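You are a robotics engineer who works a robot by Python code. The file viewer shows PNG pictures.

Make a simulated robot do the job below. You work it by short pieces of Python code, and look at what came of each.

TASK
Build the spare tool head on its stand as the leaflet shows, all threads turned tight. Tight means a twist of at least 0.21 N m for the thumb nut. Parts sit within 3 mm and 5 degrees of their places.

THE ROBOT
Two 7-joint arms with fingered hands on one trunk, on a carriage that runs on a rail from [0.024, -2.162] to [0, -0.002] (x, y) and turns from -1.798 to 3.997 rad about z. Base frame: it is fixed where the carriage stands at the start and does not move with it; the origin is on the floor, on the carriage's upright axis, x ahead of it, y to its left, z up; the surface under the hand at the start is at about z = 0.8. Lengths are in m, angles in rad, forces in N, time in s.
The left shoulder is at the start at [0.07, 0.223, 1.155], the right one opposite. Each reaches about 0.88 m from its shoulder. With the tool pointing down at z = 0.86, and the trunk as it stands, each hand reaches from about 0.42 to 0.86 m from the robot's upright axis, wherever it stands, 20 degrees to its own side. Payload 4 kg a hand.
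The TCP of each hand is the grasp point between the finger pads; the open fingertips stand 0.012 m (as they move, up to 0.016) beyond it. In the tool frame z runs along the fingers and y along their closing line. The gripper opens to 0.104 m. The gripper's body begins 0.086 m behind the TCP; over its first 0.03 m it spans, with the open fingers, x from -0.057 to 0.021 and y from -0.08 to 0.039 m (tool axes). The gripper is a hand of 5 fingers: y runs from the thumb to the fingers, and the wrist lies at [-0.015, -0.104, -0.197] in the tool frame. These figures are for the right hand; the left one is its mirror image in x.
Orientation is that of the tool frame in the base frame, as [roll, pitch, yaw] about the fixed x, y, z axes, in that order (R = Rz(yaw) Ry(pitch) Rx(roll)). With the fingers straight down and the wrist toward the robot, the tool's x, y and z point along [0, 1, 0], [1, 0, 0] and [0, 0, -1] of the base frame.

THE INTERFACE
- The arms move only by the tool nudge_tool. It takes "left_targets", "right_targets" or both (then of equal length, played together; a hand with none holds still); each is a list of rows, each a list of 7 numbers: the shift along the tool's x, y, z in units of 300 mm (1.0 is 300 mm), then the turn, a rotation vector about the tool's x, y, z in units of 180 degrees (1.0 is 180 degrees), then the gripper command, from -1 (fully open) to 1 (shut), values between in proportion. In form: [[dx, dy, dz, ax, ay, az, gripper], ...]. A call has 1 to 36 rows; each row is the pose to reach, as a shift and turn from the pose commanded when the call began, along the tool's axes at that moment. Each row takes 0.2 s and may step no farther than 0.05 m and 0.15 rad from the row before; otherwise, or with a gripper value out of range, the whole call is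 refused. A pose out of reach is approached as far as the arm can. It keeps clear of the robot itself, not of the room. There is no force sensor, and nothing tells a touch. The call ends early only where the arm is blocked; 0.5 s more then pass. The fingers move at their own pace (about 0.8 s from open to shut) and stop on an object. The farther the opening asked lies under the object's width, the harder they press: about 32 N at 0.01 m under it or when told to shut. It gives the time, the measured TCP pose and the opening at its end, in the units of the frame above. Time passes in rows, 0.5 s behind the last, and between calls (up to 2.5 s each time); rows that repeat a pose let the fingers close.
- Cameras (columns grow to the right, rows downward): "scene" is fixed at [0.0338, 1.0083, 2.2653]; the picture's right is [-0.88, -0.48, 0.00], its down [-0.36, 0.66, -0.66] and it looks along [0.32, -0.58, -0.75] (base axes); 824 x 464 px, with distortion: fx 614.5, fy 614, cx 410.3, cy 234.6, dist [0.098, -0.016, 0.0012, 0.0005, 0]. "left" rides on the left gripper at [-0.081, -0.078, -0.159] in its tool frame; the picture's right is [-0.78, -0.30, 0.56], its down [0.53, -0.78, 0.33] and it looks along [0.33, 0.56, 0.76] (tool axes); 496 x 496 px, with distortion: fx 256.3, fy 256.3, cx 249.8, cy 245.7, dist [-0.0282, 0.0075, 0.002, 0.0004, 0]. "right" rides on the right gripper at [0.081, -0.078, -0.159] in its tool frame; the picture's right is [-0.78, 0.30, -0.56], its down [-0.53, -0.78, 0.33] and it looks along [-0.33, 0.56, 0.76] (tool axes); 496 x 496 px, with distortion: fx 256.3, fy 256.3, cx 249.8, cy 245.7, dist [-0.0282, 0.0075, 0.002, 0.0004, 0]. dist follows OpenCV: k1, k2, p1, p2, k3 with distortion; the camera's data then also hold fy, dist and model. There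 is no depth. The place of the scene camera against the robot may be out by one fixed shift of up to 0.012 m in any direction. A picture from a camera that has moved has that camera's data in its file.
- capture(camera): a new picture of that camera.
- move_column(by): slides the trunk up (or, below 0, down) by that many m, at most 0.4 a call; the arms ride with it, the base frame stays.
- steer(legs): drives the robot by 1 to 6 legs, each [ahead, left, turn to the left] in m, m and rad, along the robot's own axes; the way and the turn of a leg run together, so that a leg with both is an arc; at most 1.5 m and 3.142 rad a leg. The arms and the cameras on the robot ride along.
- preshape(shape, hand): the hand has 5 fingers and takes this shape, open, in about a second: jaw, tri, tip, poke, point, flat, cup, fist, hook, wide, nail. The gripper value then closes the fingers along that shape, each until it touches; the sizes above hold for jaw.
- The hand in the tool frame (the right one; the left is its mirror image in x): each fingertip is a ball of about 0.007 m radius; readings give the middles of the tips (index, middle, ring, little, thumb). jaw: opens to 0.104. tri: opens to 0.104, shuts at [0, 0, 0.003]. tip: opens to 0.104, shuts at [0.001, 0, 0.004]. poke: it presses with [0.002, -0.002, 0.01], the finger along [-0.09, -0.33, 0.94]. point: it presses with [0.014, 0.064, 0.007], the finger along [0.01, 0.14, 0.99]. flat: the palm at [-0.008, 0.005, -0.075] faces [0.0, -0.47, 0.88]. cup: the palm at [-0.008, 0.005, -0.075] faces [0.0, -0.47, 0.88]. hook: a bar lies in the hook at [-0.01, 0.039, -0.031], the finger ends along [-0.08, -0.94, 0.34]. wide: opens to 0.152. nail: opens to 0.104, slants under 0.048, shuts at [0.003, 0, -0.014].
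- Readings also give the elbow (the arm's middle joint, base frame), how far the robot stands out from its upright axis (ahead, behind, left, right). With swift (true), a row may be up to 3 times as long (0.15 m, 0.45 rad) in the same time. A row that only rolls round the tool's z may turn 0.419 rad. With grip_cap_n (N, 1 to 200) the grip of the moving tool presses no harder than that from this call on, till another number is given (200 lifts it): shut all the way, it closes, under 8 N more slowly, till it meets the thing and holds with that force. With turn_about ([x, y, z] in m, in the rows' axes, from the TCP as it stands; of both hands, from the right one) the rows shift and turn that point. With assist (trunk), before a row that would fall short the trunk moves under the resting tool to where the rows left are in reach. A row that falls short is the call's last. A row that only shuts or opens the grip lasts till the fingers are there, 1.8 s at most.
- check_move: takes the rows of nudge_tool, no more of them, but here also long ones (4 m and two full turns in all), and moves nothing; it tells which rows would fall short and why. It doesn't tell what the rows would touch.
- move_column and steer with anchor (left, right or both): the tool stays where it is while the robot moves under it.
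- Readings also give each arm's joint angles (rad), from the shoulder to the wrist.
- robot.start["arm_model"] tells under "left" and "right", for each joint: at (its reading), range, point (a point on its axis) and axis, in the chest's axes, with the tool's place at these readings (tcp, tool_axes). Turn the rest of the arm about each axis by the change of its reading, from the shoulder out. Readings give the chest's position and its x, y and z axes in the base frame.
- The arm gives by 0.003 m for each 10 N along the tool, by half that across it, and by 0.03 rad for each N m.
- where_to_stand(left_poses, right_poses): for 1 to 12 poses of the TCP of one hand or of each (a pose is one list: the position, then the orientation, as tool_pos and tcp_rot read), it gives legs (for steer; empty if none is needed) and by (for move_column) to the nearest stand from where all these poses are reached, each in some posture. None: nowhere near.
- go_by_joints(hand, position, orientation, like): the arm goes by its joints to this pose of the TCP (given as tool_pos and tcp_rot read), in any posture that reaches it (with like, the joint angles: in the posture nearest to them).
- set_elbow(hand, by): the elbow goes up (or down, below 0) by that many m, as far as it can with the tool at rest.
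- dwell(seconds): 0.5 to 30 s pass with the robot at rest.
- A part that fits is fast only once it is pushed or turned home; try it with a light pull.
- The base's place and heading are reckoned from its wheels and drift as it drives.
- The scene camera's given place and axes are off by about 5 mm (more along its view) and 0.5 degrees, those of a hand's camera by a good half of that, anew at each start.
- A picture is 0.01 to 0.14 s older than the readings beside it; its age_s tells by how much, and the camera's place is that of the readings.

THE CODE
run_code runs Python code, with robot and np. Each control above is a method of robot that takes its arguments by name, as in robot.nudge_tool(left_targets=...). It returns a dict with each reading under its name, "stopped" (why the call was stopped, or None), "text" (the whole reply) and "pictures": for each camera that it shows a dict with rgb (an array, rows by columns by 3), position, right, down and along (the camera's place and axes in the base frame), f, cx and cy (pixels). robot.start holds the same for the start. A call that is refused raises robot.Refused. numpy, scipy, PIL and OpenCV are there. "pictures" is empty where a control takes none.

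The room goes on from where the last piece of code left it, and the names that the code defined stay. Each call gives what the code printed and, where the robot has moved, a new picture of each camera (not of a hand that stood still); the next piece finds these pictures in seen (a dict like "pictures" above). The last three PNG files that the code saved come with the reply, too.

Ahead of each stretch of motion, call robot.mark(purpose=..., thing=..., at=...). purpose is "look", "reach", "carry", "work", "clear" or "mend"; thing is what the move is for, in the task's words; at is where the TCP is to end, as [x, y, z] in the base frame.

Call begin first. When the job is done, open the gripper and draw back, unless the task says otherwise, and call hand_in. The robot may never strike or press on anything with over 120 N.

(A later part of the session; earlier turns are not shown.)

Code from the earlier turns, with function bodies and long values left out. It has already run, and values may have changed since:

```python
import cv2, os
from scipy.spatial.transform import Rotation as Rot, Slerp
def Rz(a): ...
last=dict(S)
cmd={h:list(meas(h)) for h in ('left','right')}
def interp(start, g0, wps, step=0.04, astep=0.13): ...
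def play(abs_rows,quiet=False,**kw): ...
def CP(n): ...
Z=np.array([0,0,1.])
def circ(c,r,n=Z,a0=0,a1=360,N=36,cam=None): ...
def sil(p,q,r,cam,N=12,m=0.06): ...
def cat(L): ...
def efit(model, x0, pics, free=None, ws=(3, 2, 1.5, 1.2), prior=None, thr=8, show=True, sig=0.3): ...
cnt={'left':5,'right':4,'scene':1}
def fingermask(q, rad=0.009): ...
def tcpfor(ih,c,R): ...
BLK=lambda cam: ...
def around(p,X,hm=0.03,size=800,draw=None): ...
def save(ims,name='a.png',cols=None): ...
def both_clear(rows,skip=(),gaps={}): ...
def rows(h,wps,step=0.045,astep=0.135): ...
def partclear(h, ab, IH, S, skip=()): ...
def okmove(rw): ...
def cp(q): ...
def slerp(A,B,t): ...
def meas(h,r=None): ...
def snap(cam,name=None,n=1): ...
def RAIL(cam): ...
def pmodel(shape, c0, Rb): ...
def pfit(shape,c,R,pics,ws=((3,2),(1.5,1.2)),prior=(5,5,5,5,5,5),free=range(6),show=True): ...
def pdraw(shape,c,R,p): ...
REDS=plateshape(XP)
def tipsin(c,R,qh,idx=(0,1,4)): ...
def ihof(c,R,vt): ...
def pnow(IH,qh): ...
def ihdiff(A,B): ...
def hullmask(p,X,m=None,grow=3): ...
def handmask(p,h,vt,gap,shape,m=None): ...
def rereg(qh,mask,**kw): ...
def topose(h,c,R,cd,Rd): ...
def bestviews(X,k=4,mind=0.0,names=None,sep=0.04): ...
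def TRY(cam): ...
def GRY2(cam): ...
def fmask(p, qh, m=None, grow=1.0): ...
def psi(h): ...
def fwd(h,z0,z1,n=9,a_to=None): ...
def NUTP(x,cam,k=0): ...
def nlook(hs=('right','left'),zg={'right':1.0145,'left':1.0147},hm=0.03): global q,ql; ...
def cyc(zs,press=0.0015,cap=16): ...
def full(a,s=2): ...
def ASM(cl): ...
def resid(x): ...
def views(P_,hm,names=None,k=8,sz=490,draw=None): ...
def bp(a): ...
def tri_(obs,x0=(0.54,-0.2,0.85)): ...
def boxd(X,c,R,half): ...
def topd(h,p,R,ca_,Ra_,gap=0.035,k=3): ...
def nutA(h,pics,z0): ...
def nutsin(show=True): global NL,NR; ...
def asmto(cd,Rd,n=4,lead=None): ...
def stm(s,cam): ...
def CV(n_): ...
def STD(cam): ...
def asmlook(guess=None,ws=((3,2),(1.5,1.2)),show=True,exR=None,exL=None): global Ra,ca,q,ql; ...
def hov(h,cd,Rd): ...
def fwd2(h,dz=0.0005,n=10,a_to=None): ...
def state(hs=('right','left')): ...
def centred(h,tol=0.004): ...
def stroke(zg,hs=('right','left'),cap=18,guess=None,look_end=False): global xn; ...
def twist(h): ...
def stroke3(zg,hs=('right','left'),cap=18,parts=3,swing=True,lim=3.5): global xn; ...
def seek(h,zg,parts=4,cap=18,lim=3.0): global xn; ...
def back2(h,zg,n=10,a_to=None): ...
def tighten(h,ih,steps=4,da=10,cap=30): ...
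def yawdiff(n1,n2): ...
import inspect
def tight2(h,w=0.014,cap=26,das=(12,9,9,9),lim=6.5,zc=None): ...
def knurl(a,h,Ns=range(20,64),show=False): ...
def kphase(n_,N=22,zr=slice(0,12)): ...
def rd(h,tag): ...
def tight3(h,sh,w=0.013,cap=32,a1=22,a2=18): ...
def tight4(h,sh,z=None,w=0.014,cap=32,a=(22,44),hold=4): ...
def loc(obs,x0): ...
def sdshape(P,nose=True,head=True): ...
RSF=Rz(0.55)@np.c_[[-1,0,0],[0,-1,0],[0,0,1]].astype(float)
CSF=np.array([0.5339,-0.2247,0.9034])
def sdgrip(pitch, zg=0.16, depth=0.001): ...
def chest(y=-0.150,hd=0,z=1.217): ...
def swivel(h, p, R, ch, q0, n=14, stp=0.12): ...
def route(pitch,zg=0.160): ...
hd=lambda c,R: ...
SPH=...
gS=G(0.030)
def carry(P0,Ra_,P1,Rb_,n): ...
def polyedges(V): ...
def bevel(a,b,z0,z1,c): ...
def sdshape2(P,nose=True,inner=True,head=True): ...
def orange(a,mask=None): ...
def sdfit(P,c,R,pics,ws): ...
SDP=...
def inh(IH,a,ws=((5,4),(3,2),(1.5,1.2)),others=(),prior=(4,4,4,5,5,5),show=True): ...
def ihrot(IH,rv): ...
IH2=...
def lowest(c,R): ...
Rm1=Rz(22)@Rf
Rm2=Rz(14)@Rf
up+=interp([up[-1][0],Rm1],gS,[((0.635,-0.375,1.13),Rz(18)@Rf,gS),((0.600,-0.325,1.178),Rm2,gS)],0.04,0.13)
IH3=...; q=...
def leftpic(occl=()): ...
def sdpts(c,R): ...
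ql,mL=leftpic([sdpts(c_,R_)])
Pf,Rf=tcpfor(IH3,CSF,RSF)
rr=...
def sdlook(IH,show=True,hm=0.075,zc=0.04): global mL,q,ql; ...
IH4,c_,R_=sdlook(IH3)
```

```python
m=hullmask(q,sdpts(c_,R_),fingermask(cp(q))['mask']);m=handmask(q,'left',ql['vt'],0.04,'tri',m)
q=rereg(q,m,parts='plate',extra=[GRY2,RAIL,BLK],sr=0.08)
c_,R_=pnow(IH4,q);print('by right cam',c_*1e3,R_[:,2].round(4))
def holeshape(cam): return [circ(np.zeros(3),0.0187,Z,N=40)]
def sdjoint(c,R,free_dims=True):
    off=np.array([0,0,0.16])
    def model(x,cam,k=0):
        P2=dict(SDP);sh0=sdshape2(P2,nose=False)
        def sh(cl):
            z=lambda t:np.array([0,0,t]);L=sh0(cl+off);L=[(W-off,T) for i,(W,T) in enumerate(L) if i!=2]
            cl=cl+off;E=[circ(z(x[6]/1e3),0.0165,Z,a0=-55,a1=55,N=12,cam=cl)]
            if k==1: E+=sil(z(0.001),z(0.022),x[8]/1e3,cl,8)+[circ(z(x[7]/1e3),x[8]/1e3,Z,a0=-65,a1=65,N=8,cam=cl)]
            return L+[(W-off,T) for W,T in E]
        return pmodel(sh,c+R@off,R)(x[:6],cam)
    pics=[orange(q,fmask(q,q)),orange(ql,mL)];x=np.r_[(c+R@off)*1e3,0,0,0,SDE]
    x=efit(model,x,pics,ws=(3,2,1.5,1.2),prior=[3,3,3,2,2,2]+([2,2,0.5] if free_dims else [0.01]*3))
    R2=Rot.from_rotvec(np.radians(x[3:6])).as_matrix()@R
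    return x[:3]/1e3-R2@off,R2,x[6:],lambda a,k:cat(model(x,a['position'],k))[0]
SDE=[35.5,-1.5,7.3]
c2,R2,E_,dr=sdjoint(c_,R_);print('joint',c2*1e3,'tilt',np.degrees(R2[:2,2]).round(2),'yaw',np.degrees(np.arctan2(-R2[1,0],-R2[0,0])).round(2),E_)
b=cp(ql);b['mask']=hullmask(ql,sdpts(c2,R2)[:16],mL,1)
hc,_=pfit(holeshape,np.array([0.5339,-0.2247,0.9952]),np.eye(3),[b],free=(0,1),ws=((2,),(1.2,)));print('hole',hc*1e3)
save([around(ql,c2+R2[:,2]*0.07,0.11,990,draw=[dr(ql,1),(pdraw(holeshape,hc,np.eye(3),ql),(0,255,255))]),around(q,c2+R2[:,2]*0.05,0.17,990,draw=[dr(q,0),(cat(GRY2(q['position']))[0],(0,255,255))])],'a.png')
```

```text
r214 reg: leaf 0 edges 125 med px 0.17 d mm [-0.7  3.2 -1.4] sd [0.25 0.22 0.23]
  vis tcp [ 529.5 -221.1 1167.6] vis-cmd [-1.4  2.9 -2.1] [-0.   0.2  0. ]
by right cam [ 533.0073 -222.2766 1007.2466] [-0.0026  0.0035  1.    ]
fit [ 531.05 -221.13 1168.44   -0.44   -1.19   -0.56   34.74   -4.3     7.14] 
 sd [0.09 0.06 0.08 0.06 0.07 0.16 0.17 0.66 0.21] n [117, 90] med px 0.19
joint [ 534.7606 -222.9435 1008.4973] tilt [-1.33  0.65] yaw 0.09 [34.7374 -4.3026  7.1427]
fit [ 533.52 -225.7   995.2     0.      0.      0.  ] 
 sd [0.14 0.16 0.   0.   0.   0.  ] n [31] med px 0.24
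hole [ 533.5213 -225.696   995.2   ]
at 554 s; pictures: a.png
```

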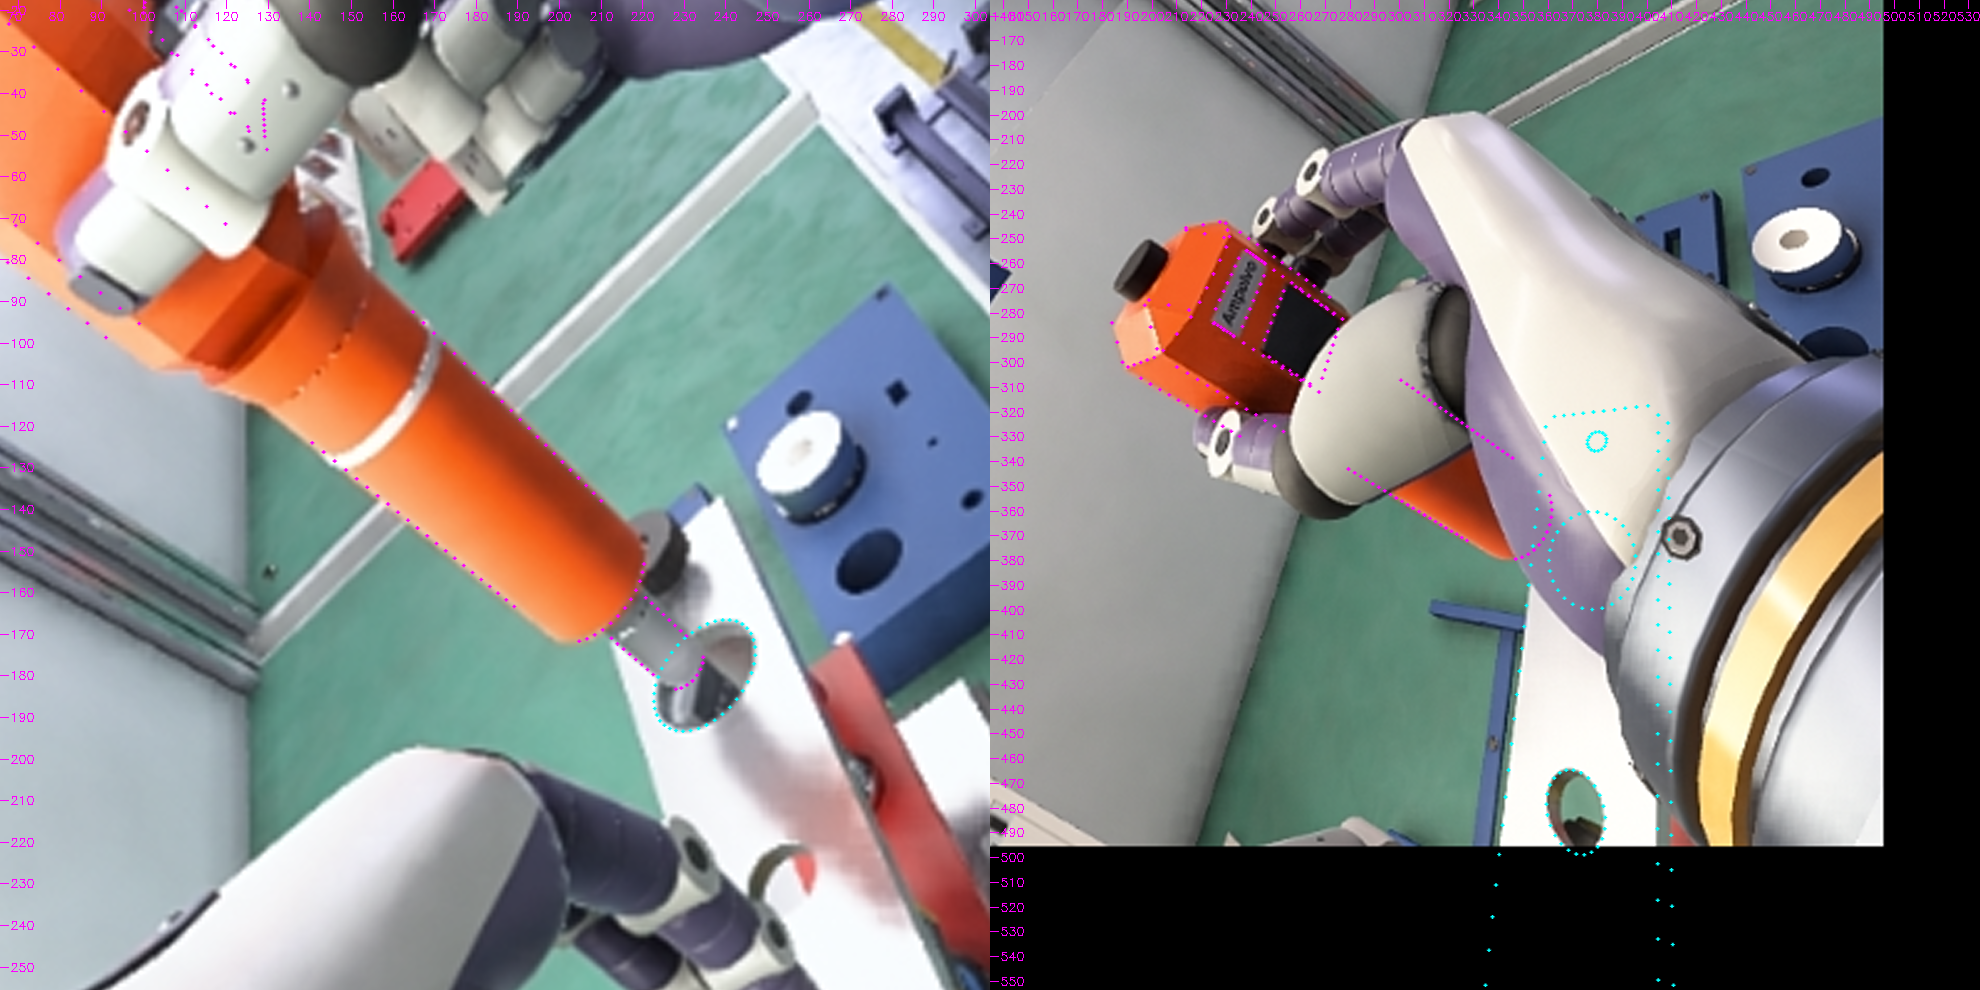

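```python
SDE=[34.7,-3.5,7.15]
Rm_=slerp(R_,R2,0.7);cb=c2+R2[:,2]*0.035       # barrel end
IH5=ihof(cb-Rm_[:,2]*0.035,Rm_,q['vt'])
HOLE=np.array([0.5337,-0.2251,0.9952])
Pt,Rt=topose('right',cb,Rm_,HOLE+Z*0.0045,RSF);print((Pt-cmd['right'][0])*1e3)
rr=rows('right',[(Pt+Z*0.03,Rt,gS),(Pt+Z*0.008,Rt,gS),(Pt,Rt,gS)])
play({'right':rr});rd('right','low')
def sdlook2(IH,zc=0.06):
    global q,ql,mL,hc
    cnt['right']+=1;n_='r%d'%cnt['right'];snap('right',n_,3);q=CV(n_)
    c,R=pnow(IH,q);ql,mL=leftpic([sdpts(c,R)])
    m=hullmask(q,sdpts(c,R),fingermask(cp(q))['mask']);m=handmask(q,'left',ql['vt'],0.04,'tri',m)
    q=rereg(q,m,parts='plate',extra=[GRY2,RAIL,BLK],sr=0.08)
    IHn,c,R=inh(IH,q,ws=((3,2),(1.5,1.2)),show=False)
    e=c+R[:,2]*0.035;print('right cam: barrel end',(e*1e3).round(1),'tilt',np.degrees(R[:2,2]).round(2),'yaw %.1f'%np.degrees(np.arctan2(-R[1,0],-R[0,0])))
    if e[2]<0.999: mL=hullmask(ql,np.array([[0.5334+sx*0.0272,-0.1683+sy*0.121,z_] for sx in(1,-1) for sy in(1,-1) for z_ in(0.988,0.9952)]),mL,1)
    c2,R2,E_,dr=sdjoint(c,R,False);e=c2+R2[:,2]*0.035
    print('joint: barrel end',(e*1e3).round(1),'tilt',np.degrees(R2[:2,2]).round(2),'yaw %.1f'%np.degrees(np.arctan2(-R2[1,0],-R2[0,0])),'top z %.1f'%((c2+R2[:,2]*0.2068)[2]*1e3))
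    save([around(ql,HOLE+Z*0.005,0.075,990,draw=[dr(ql,1),(pdraw(holeshape,HOLE,np.eye(3),ql),(0,255,255))]),around(q,HOLE+Z*0.06,0.16,990,draw=[dr(q,0),(cat(GRY2(q['position']))[0],(0,255,255))])],'a.png')
    return IHn,c,R,c2,R2
IH6,c_,R_,c2,R2=sdlook2(IH4)
```

```text
[  1.9145  -3.6852 -43.7702]
right pos [ 0.5317 -0.2274  1.1259] err mm [-1.2  0.2 -0.1] rot err deg [-0.03 -0.07 -0.19] gap 0.0364 t 555.3
low t 555.3 err [-1.2  0.2 -0.1] rot [-0.03 -0.07 -0.19] gap 0.0364 twist -1.3 [[9.1, 26.8, 3.4], [-10.2, 27.0, 4.3], [0.7, -27.9, 2.6]] [0.517, 0.079, -0.997, 2.058, 1.939, 1.836, -0.698]
l200 reg: leaf 1 edges 312 med px 0.23 d mm [ 1.3  1.9 -0.2] sd [0.14 0.15 0.17]
  vis tcp [ 532.5  -61.7 1037.7] vis-cmd [ 0.9  2.2 -2.3] [ 0.1   0.03 -0.24]
r215 reg: leaf 0 edges 159 med px 0.16 d mm [-1.   2.8 -1.8] sd [0.21 0.17 0.18]
  vis tcp [ 530.8 -225.5 1123.4] vis-cmd [-2.   2.2 -2.6] [ 0.11 -0.02 -0.14]
right cam: barrel end [ 532.7 -225.2  997.7] tilt [ 0.68 -0.46] yaw 1.0
fit [ 533.06 -225.73 1123.87   -0.49   -1.33   -0.54   34.7    -3.5     7.15] 
 sd [0.08 0.06 0.08 0.06 0.08 0.17 0.01 0.01 0.01] n [120, 57] med px 0.2
joint: barrel end [ 534.5 -225.8  998.9] tilt [-0.66  0.03] yaw 0.4 top z 1170.7
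at 555 s; pictures: scene, right, a.png
```

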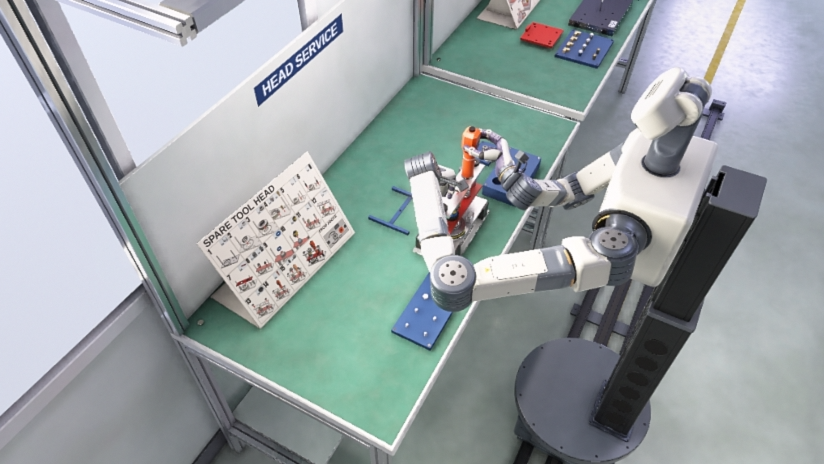

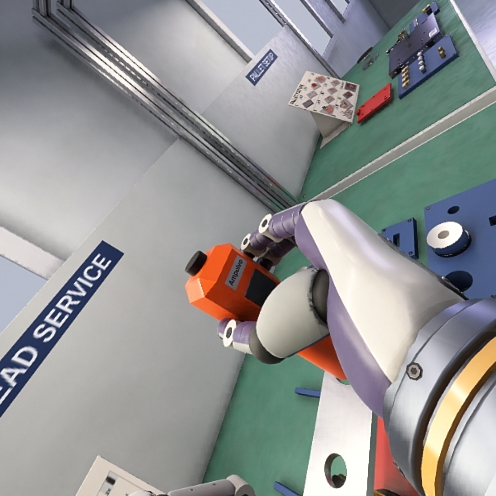

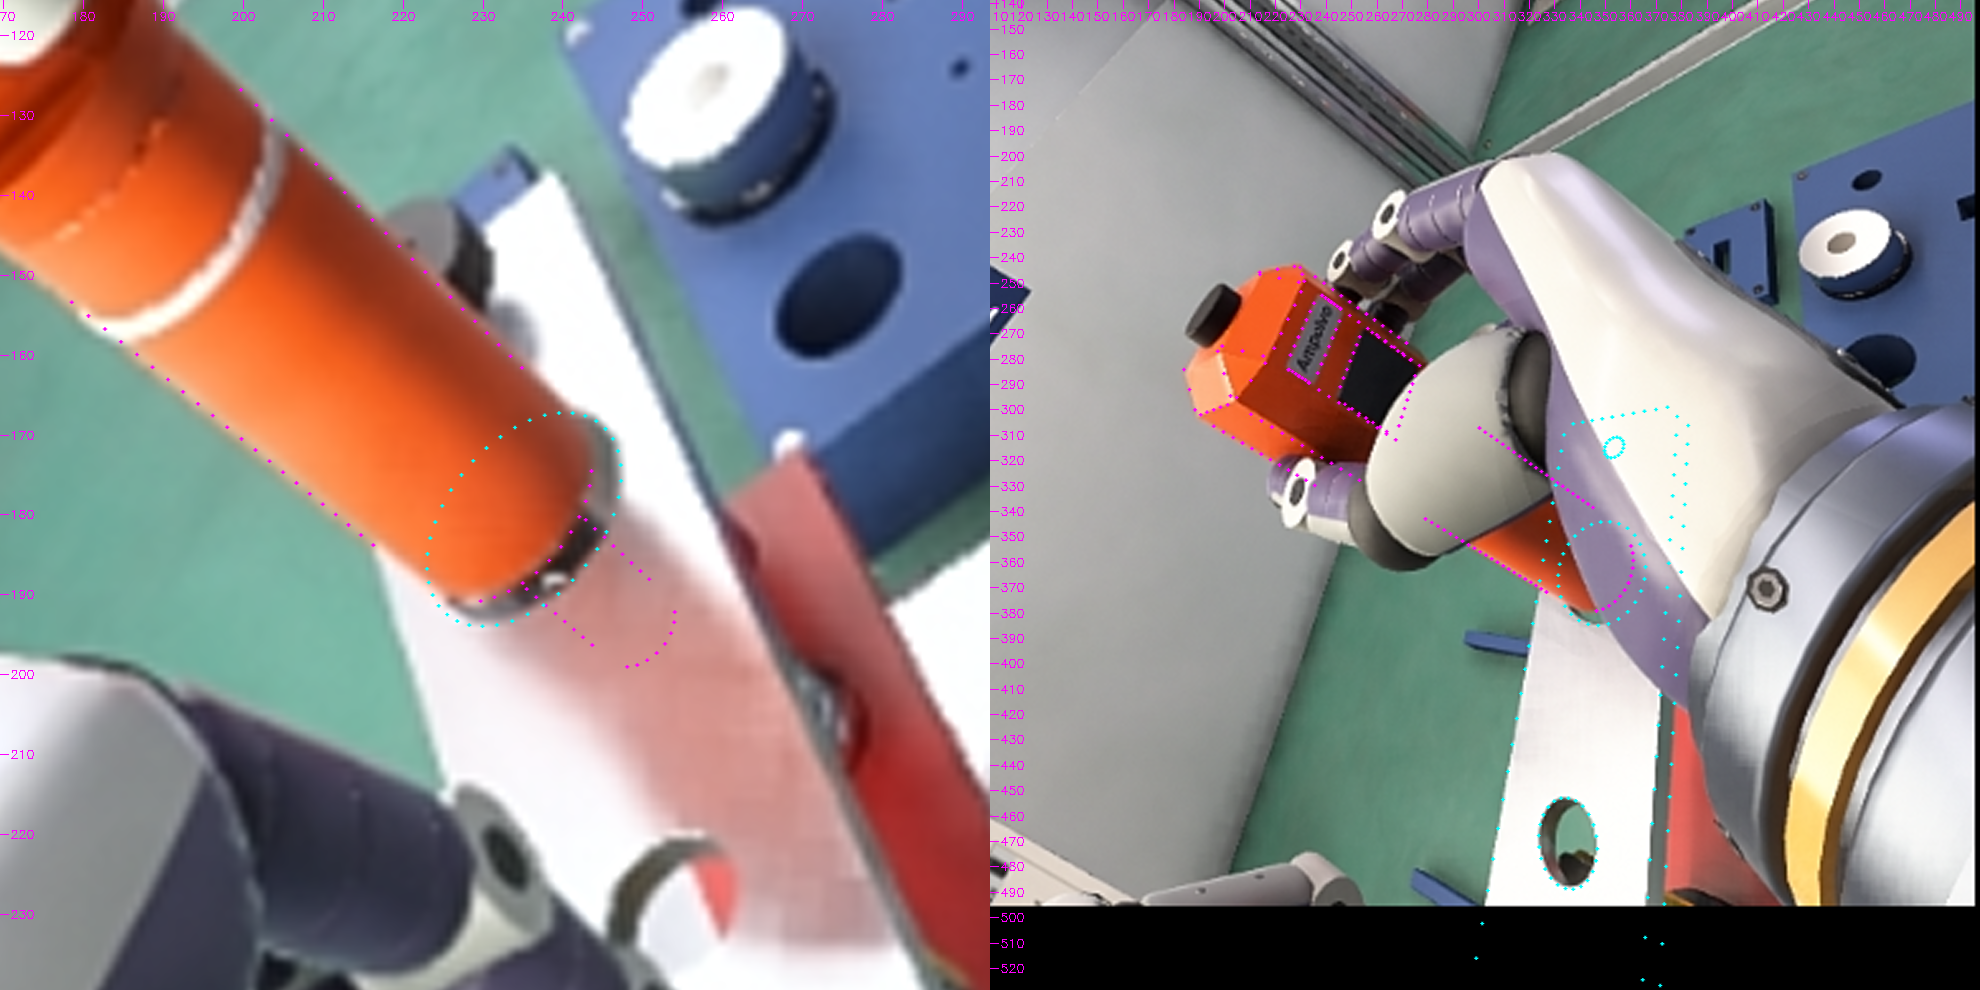

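```python
cb=c2+R2[:,2]*0.035;Rm_=slerp(R_,R2,0.85)
Pt,Rt=topose('right',cb,Rm_,np.r_[0.5339,-0.2252,cb[2]],RSF);print((Pt-cmd['right'][0])*1e3)
robot.mark(purpose='work',thing='screwdriver: down through the plate and spring onto the bit',at=list(Pt-Z*0.061))
for dzs in((0.002,0.009,0.019,0.025,0.031),(0.037,0.043,0.049,0.055)):
    play({'right':[(Pt-Z*d_,Rt,gS) for d_ in dzs]},quiet=True);rd('right','down %.0f'%(dzs[-1]*1e3))
    if (meas('right')[0]-cmd['right'][0])[2]>0.0012: break
    cnt['right']+=1;n_='r%d'%cnt['right'];snap('right',n_,1);a=CV(n_);IHn,c,R=inh(IH6,a,ws=((3,2),(1.5,1.2)),show=False);ihdiff(IH6,IHn)
    if abs(IHn[0][0]-IH6[0][0])>0.0012: break
IH7,c_,R_,c2,R2=sdlook2(IH6);ihdiff(IH6,IH7)
```

```text
[0.4248 0.6954 0.0107]
down 31 t 557.4 err [-0.8 -1.3  1.5] rot [-0.05  0.07 -0.11] gap 0.0363 twist -1.3 [[9.1, 26.8, 3.4], [-10.2, 27.0, 4.3], [0.7, -27.9, 2.6]] [0.466, 0.101, -1.009, 2.025, 1.929, 1.813, -0.627]
l201 reg: leaf 1 edges 264 med px 0.21 d mm [ 1.3  2.2 -0.3] sd [0.14 0.17 0.17]
  vis tcp [ 532.6  -61.8 1037.4] vis-cmd [ 0.9  2.1 -2.6] [ 0.07 -0.   -0.27]
r216 reg: leaf 0 edges 173 med px 0.22 d mm [-0.9  0.9 -3.1] sd [0.17 0.16 0.16]
  vis tcp [ 531.5 -225.7 1093.7] vis-cmd [-1.8  1.3 -1.2] [-0.02  0.1  -0.17]
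right cam: barrel end [ 537.3 -226.3  969. ] tilt [-0.83 -0.14] yaw 0.9
fit [ 533.21 -225.71 1094.84    0.13    0.33   -0.85   34.7    -3.5     7.15] 
 sd [0.09 0.07 0.1  0.08 0.13 0.17 0.01 0.01 0.01] n [110, 29] med px 0.19
joint: barrel end [ 534.3 -225.1  969.8] tilt [-0.51 -0.26] yaw 0.1 top z 1141.6
in-hand change mm [1.  0.9 6.5] deg [-0.12  2.08 -0.22]
at 557 s; pictures: scene, right, a.png
```

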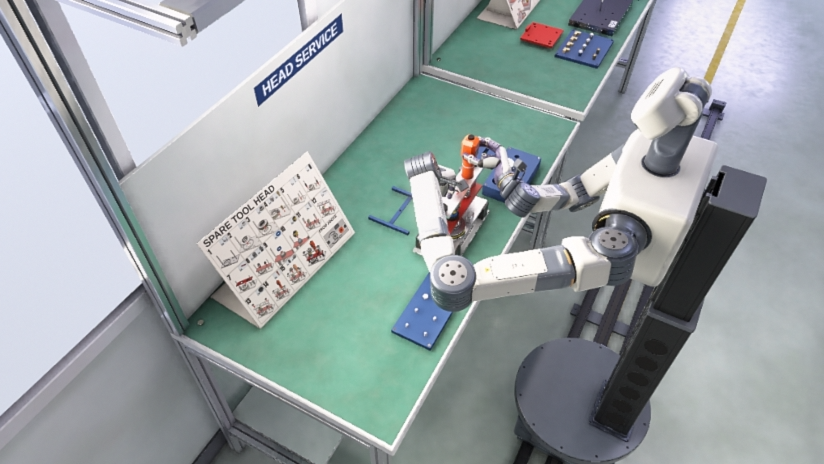

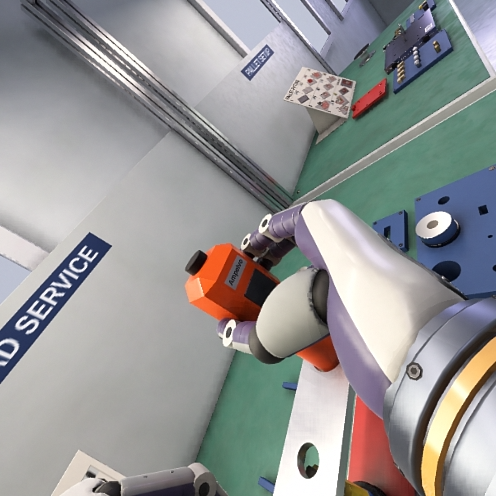

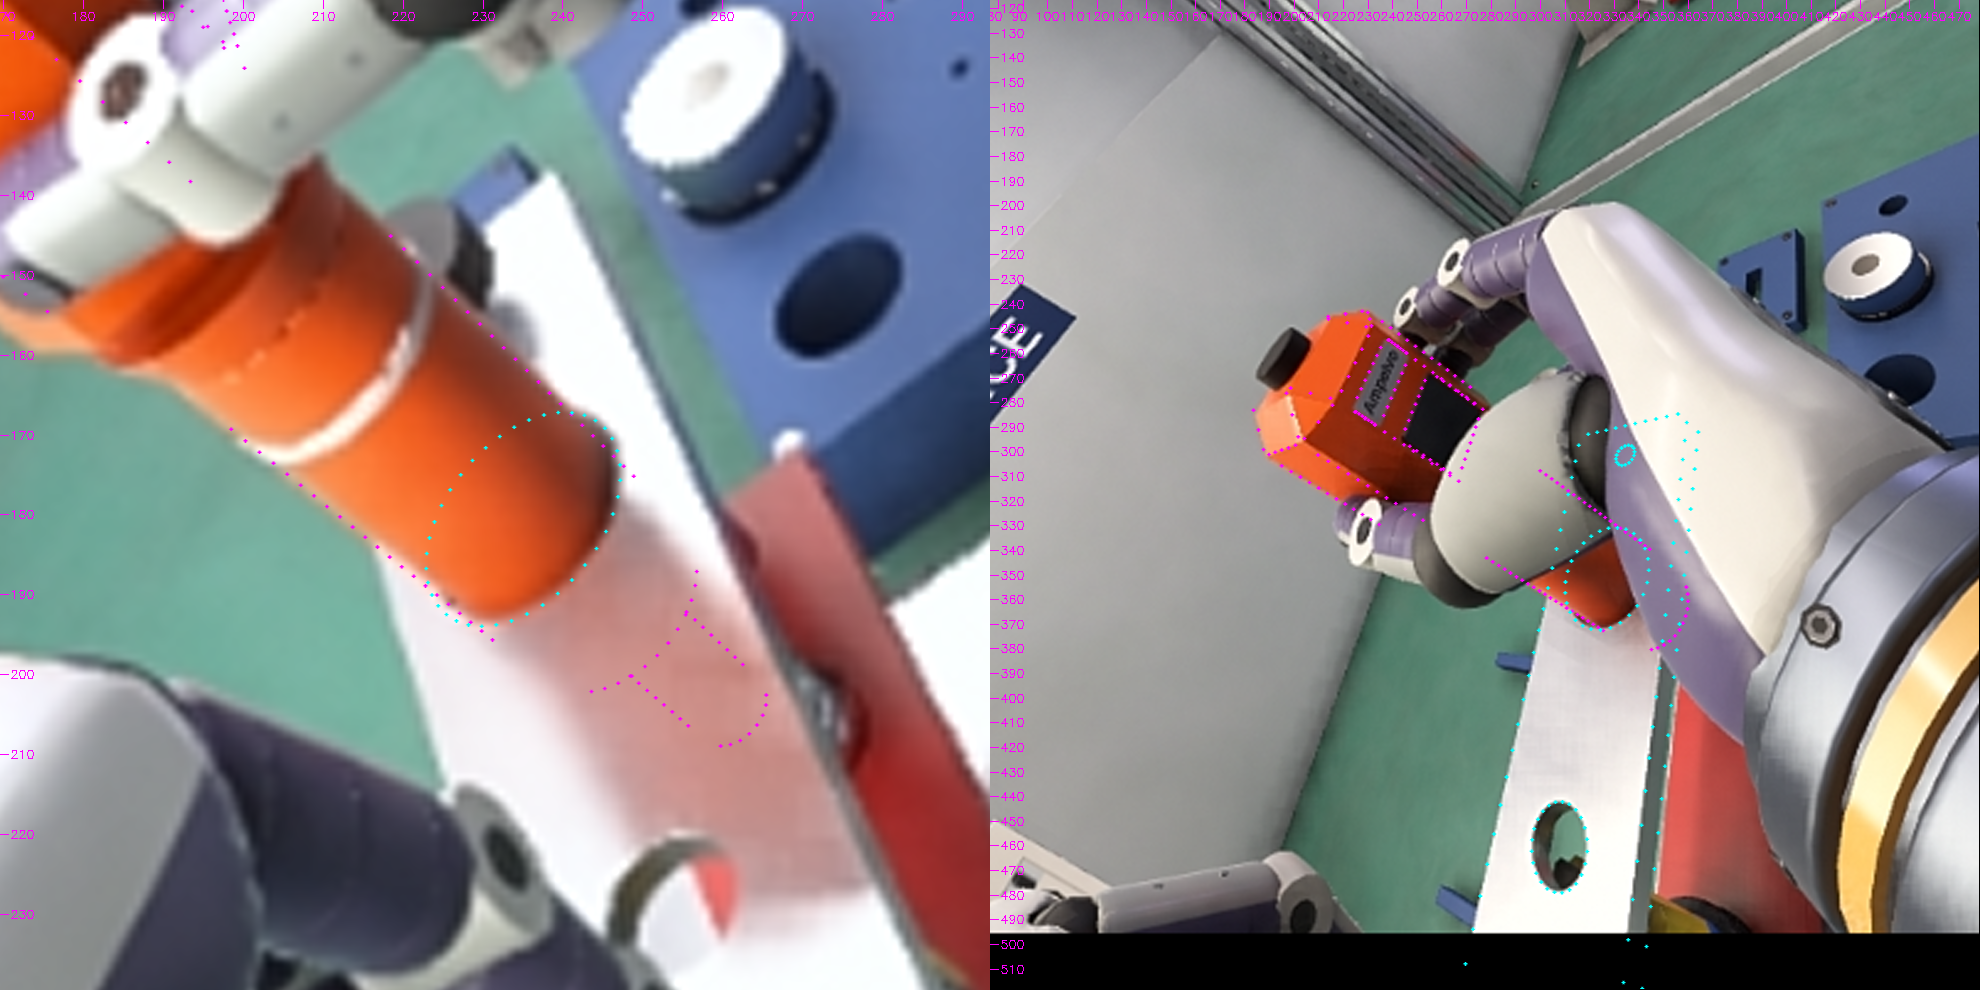

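```python
play({'right':[(Pt-Z*d_,Rt,gS) for d_ in (0.036,0.040,0.044,0.048,0.052)]},quiet=True);rd('right','down 52')
IH8,c_,R_,c2,R2=sdlook2(IH6);ihdiff(IH6,IH8)
```

```text
down 52 t 558.9 err [-1.6 -1.3  2.4] rot [-0.13 -0.28 -0.1 ] gap 0.0369 twist 0.1 [[9.1, 26.8, 3.4], [-7.6, 27.3, 3.6], [0.7, -27.9, 2.6]] [0.443, 0.122, -1.03, 1.993, 1.923, 1.806, -0.562]
l202 reg: leaf 1 edges 229 med px 0.25 d mm [0.1 0.6 1.2] sd [0.17 0.17 0.16]
  vis tcp [ 531.7  -62.  1038.2] vis-cmd [ 0.1  1.9 -1.8] [ 0.2   0.   -0.04]
r217 reg: leaf 0 edges 187 med px 0.19 d mm [-2.2  2.  -2.4] sd [0.16 0.15 0.15]
  vis tcp [ 530.1 -224.8 1074.1] vis-cmd [-3.2  2.2  0.2] [-0.11 -0.22 -0.2 ]
right cam: barrel end [ 532.  -224.5  949.7] tilt [ 0.35 -0.27] yaw 0.3
fit [ 532.24 -224.89 1075.07   -0.26   -0.53   -0.23   34.7    -3.5     7.15] 
 sd [0.12 0.07 0.09 0.1  0.19 0.17 0.01 0.01 0.01] n [108, 29] med px 0.2
joint: barrel end [ 532.6 -224.9  950.1] tilt [-0.18 -0.01] yaw 0.1 top z 1121.9
in-hand change mm [ 1.2 -0.5  1. ] deg [-0.64  0.56  0.04]
at 559 s; pictures: scene, right, a.png
```

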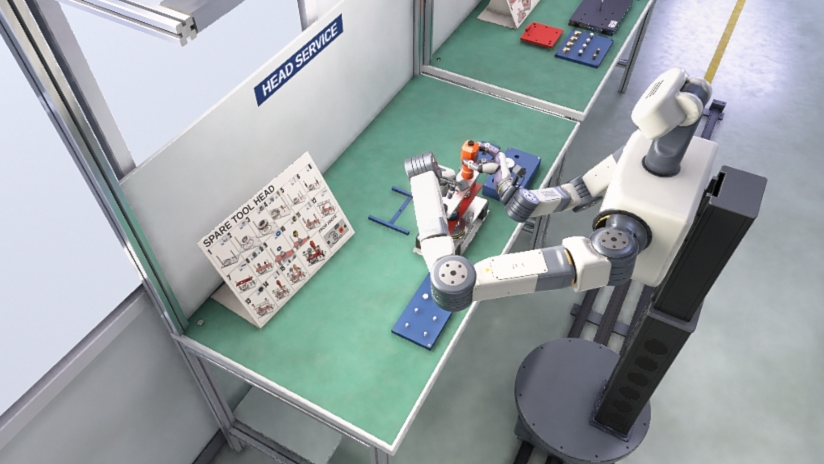

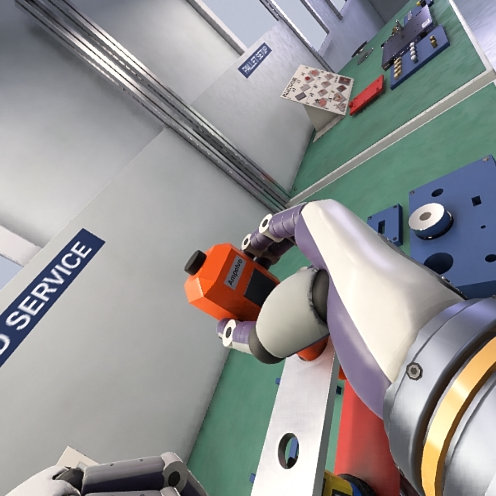

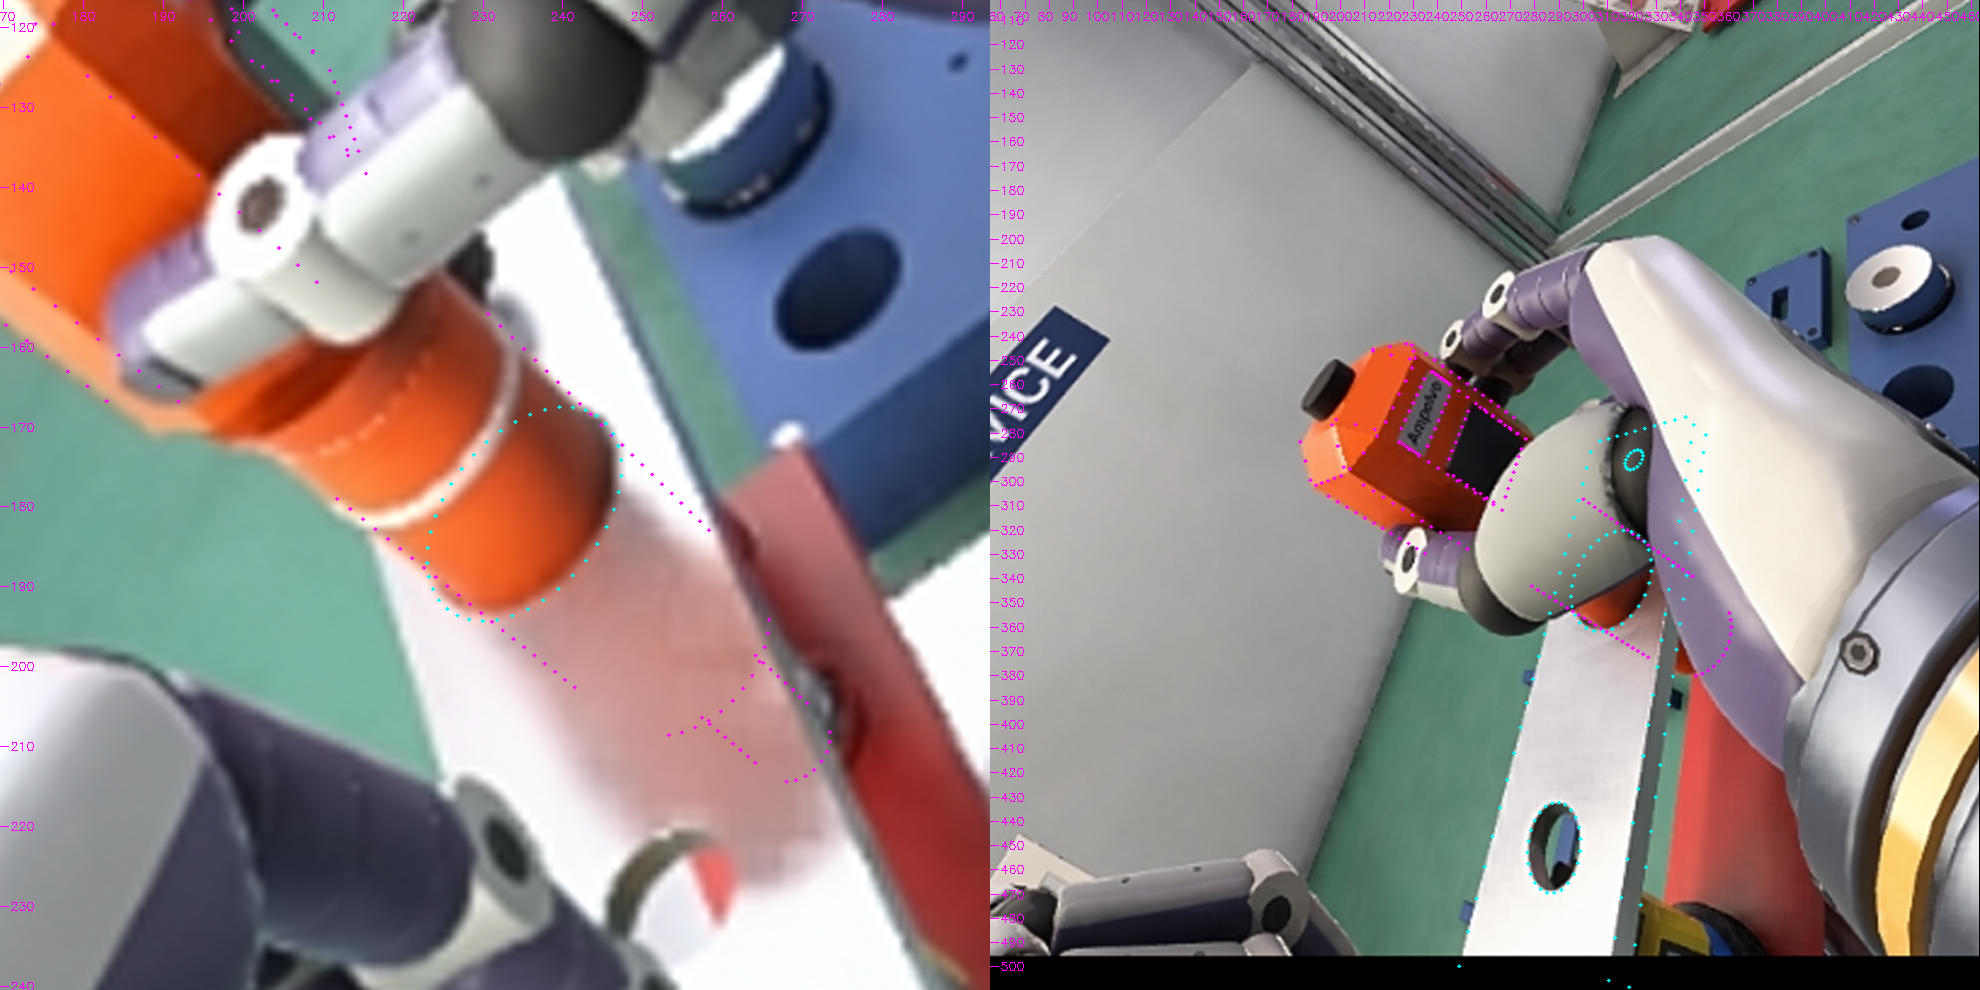

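```python
import re
ns=bestviews([0.5342,-0.2249,0.915],k=30,sep=0.02)
print(ns)
```

```text
[('l17', np.float64(0.12)), ('r23', np.float64(0.17)), ('l51', np.float64(0.17)), ('r72', np.float64(0.18)), ('r102', np.float64(0.18)), ('r54', np.float64(0.19)), ('r46', np.float64(0.19)), ('r74', np.float64(0.2)), ('r79', np.float64(0.2)), ('r55', np.float64(0.21)), ('r33', np.float64(0.21)), ('l85', np.float64(0.21)), ('r44', np.float64(0.21)), ('l78', np.float64(0.21)), ('r48', np.float64(0.22)), ('r77', np.float64(0.22)), ('l182', np.float64(0.22)), ('l50', np.float64(0.22)), ('r43', np.float64(0.23)), ('l143', np.float64(0.23)), ('r70', np.float64(0.23)), ('l93', np.float64(0.23)), ('r53', np.float64(0.23)), ('r160', np.float64(0.23)), ('r73', np.float64(0.23)), ('l26', np.float64(0.23)), ('l105', np.float64(0.24)), ('r194', np.float64(0.24)), ('r69', np.float64(0.24)), ('l90', np.float64(0.25))]
['l17', 'r23', 'l51', 'r72', 'r102', 'r54', 'r46', 'r74', 'r79', 'r55', 'r33', 'l85', 'r44', 'l78', 'r48', 'r77', 'l182', 'l50', 'r43', 'l143', 'r70', 'l93', 'r53', 'r160', 'r73', 'l26', 'l105', 'r194', 'r69', 'l90']
at 559 s; pictures: none, as the robot has not moved
```

```python
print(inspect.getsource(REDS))
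ims=[]
for n_ in ['r72','r74','r77','r79','r102','l78','l85','l143']:
    a=CP(n_);im=np.array(around(a,np.array([0.5342,-0.2249,0.914]),0.026,490,draw=[circ(np.array([0.5342,-0.2249,0.9125]),0.00715,Z,N=20)[0]])).copy();cv2.putText(im,n_,(10,480),0,1,(255,255,0),2);ims.append(im)
save(ims,'a.png',cols=4)
```

```text
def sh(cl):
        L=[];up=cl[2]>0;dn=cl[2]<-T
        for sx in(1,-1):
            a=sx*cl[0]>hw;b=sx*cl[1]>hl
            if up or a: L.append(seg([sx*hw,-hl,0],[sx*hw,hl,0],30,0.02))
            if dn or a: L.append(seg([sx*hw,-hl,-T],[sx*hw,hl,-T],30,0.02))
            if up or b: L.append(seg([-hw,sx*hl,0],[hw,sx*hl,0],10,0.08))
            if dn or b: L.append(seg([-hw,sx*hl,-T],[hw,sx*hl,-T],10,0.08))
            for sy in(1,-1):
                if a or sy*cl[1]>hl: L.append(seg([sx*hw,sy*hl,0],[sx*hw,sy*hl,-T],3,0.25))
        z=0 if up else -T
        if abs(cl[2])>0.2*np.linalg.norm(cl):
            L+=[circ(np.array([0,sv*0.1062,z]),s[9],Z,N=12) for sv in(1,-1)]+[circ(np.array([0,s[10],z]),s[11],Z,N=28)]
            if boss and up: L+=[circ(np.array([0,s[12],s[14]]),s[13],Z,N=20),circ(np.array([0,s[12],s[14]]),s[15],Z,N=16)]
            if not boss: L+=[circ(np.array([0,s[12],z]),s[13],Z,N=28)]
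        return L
at 559 s; pictures: a.png
```

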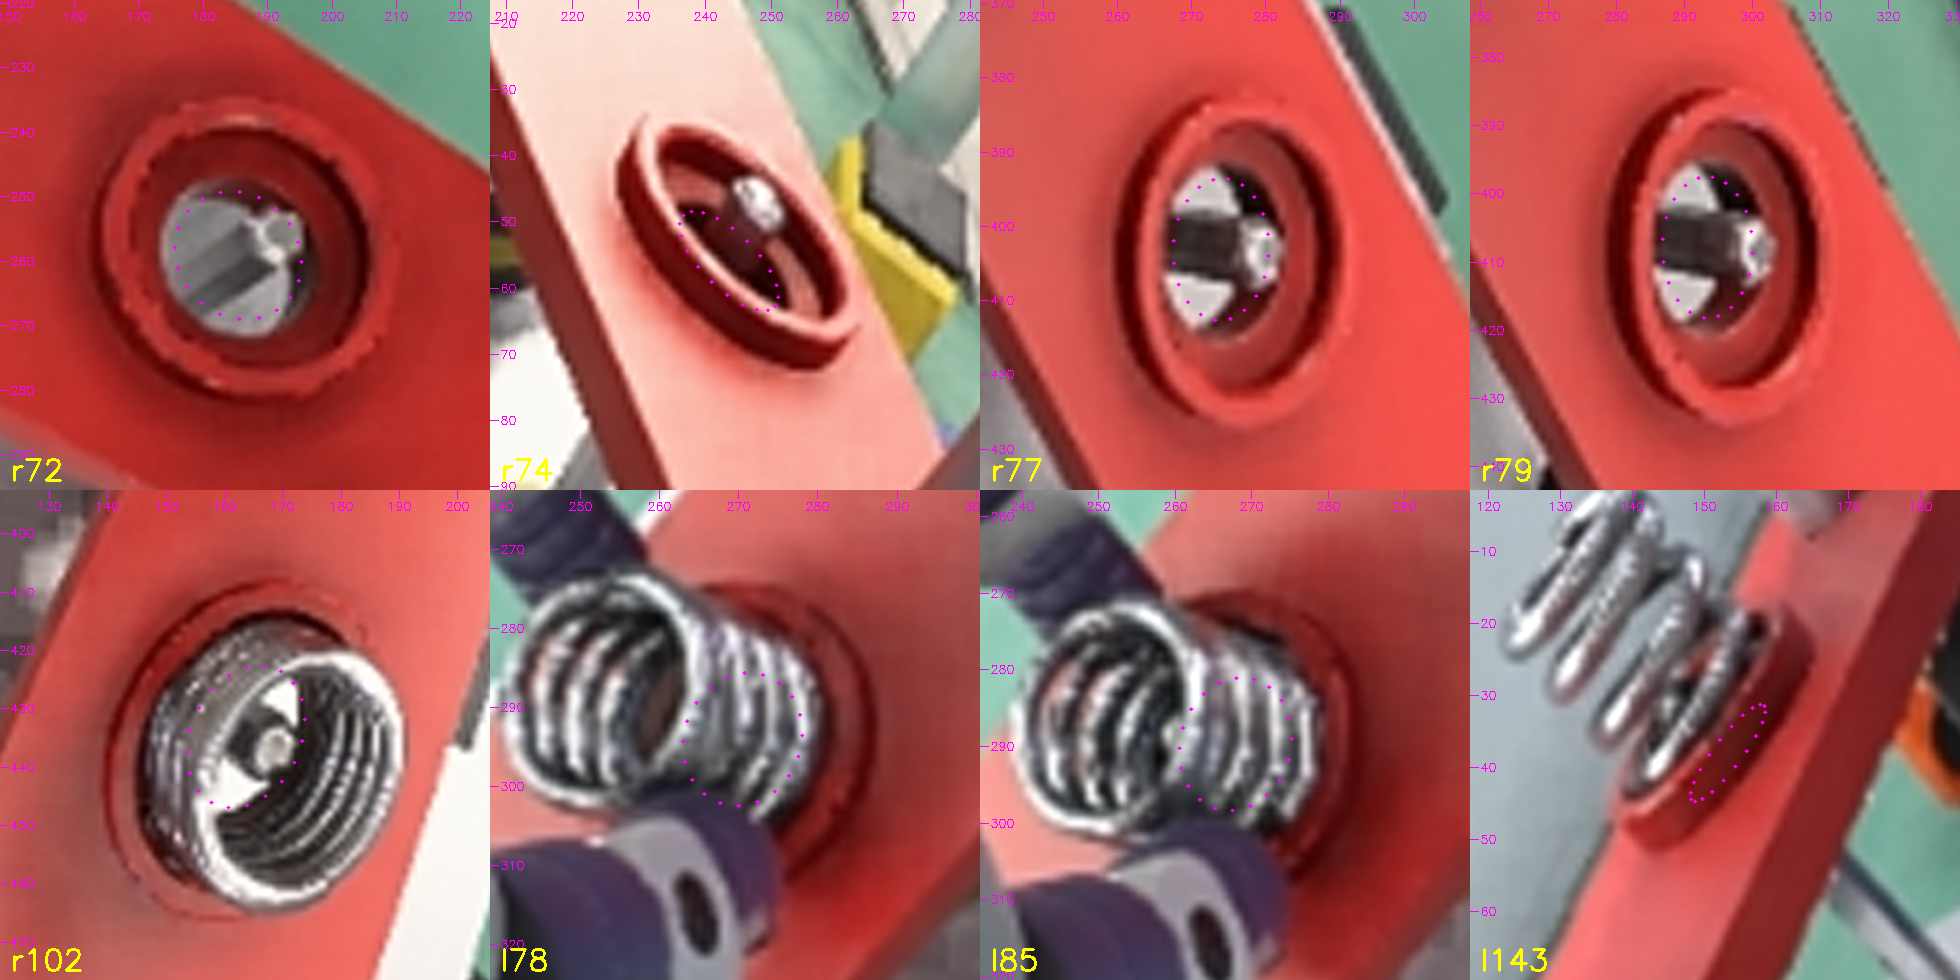

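```python
Pt2=Pt+[0.0012,0,0]
play({'right':[(Pt2-Z*d_,Rt,gS) for d_ in (0.052,0.054,0.056)]},quiet=True);rd('right','down 56')
IH8,c_,R_,c2,R2=sdlook2(IH6);ihdiff(IH6,IH8)
```

```text
down 56 t 559.9 err [-0.8 -0.6  5.3] rot [-0.43 -0.35 -0.21] gap 0.0369 twist -0.9 [[9.1, 26.8, 3.4], [-7.6, 27.3, 3.6], [1.7, -27.7, 3.7]] [0.442, 0.122, -1.03, 1.983, 1.92, 1.801, -0.553]
l203 reg: leaf 1 edges 220 med px 0.23 d mm [0.4 1.5 0.4] sd [0.16 0.19 0.17]
  vis tcp [ 531.2  -61.8 1038. ] vis-cmd [-0.4  2.1 -2. ] [ 0.11 -0.07 -0.22]
r218 reg: leaf 0 edges 179 med px 0.17 d mm [-1.8  4.2 -3.3] sd [0.16 0.15 0.15]
  vis tcp [ 531.1 -224.6 1072.3] vis-cmd [-3.3  2.4  2.4] [-0.31 -0.49 -0.24]
right cam: barrel end [ 532.4 -224.5  949.5] tilt [ 0.61 -0.27] yaw 0.3
fit [ 532.75 -224.66 1074.81   -0.05    0.06   -0.3    34.7    -3.5     7.15] 
 sd [0.11 0.07 0.08 0.08 0.12 0.17 0.01 0.01 0.01] n [114, 30] med px 0.24
joint: barrel end [ 531.3 -224.2  949.8] tilt [ 0.67 -0.23] yaw -0.0 top z 1121.6
in-hand change mm [ 2.8 -0.9 -0.6] deg [-0.63  0.04  0.26]
at 560 s; pictures: scene, a.png
```

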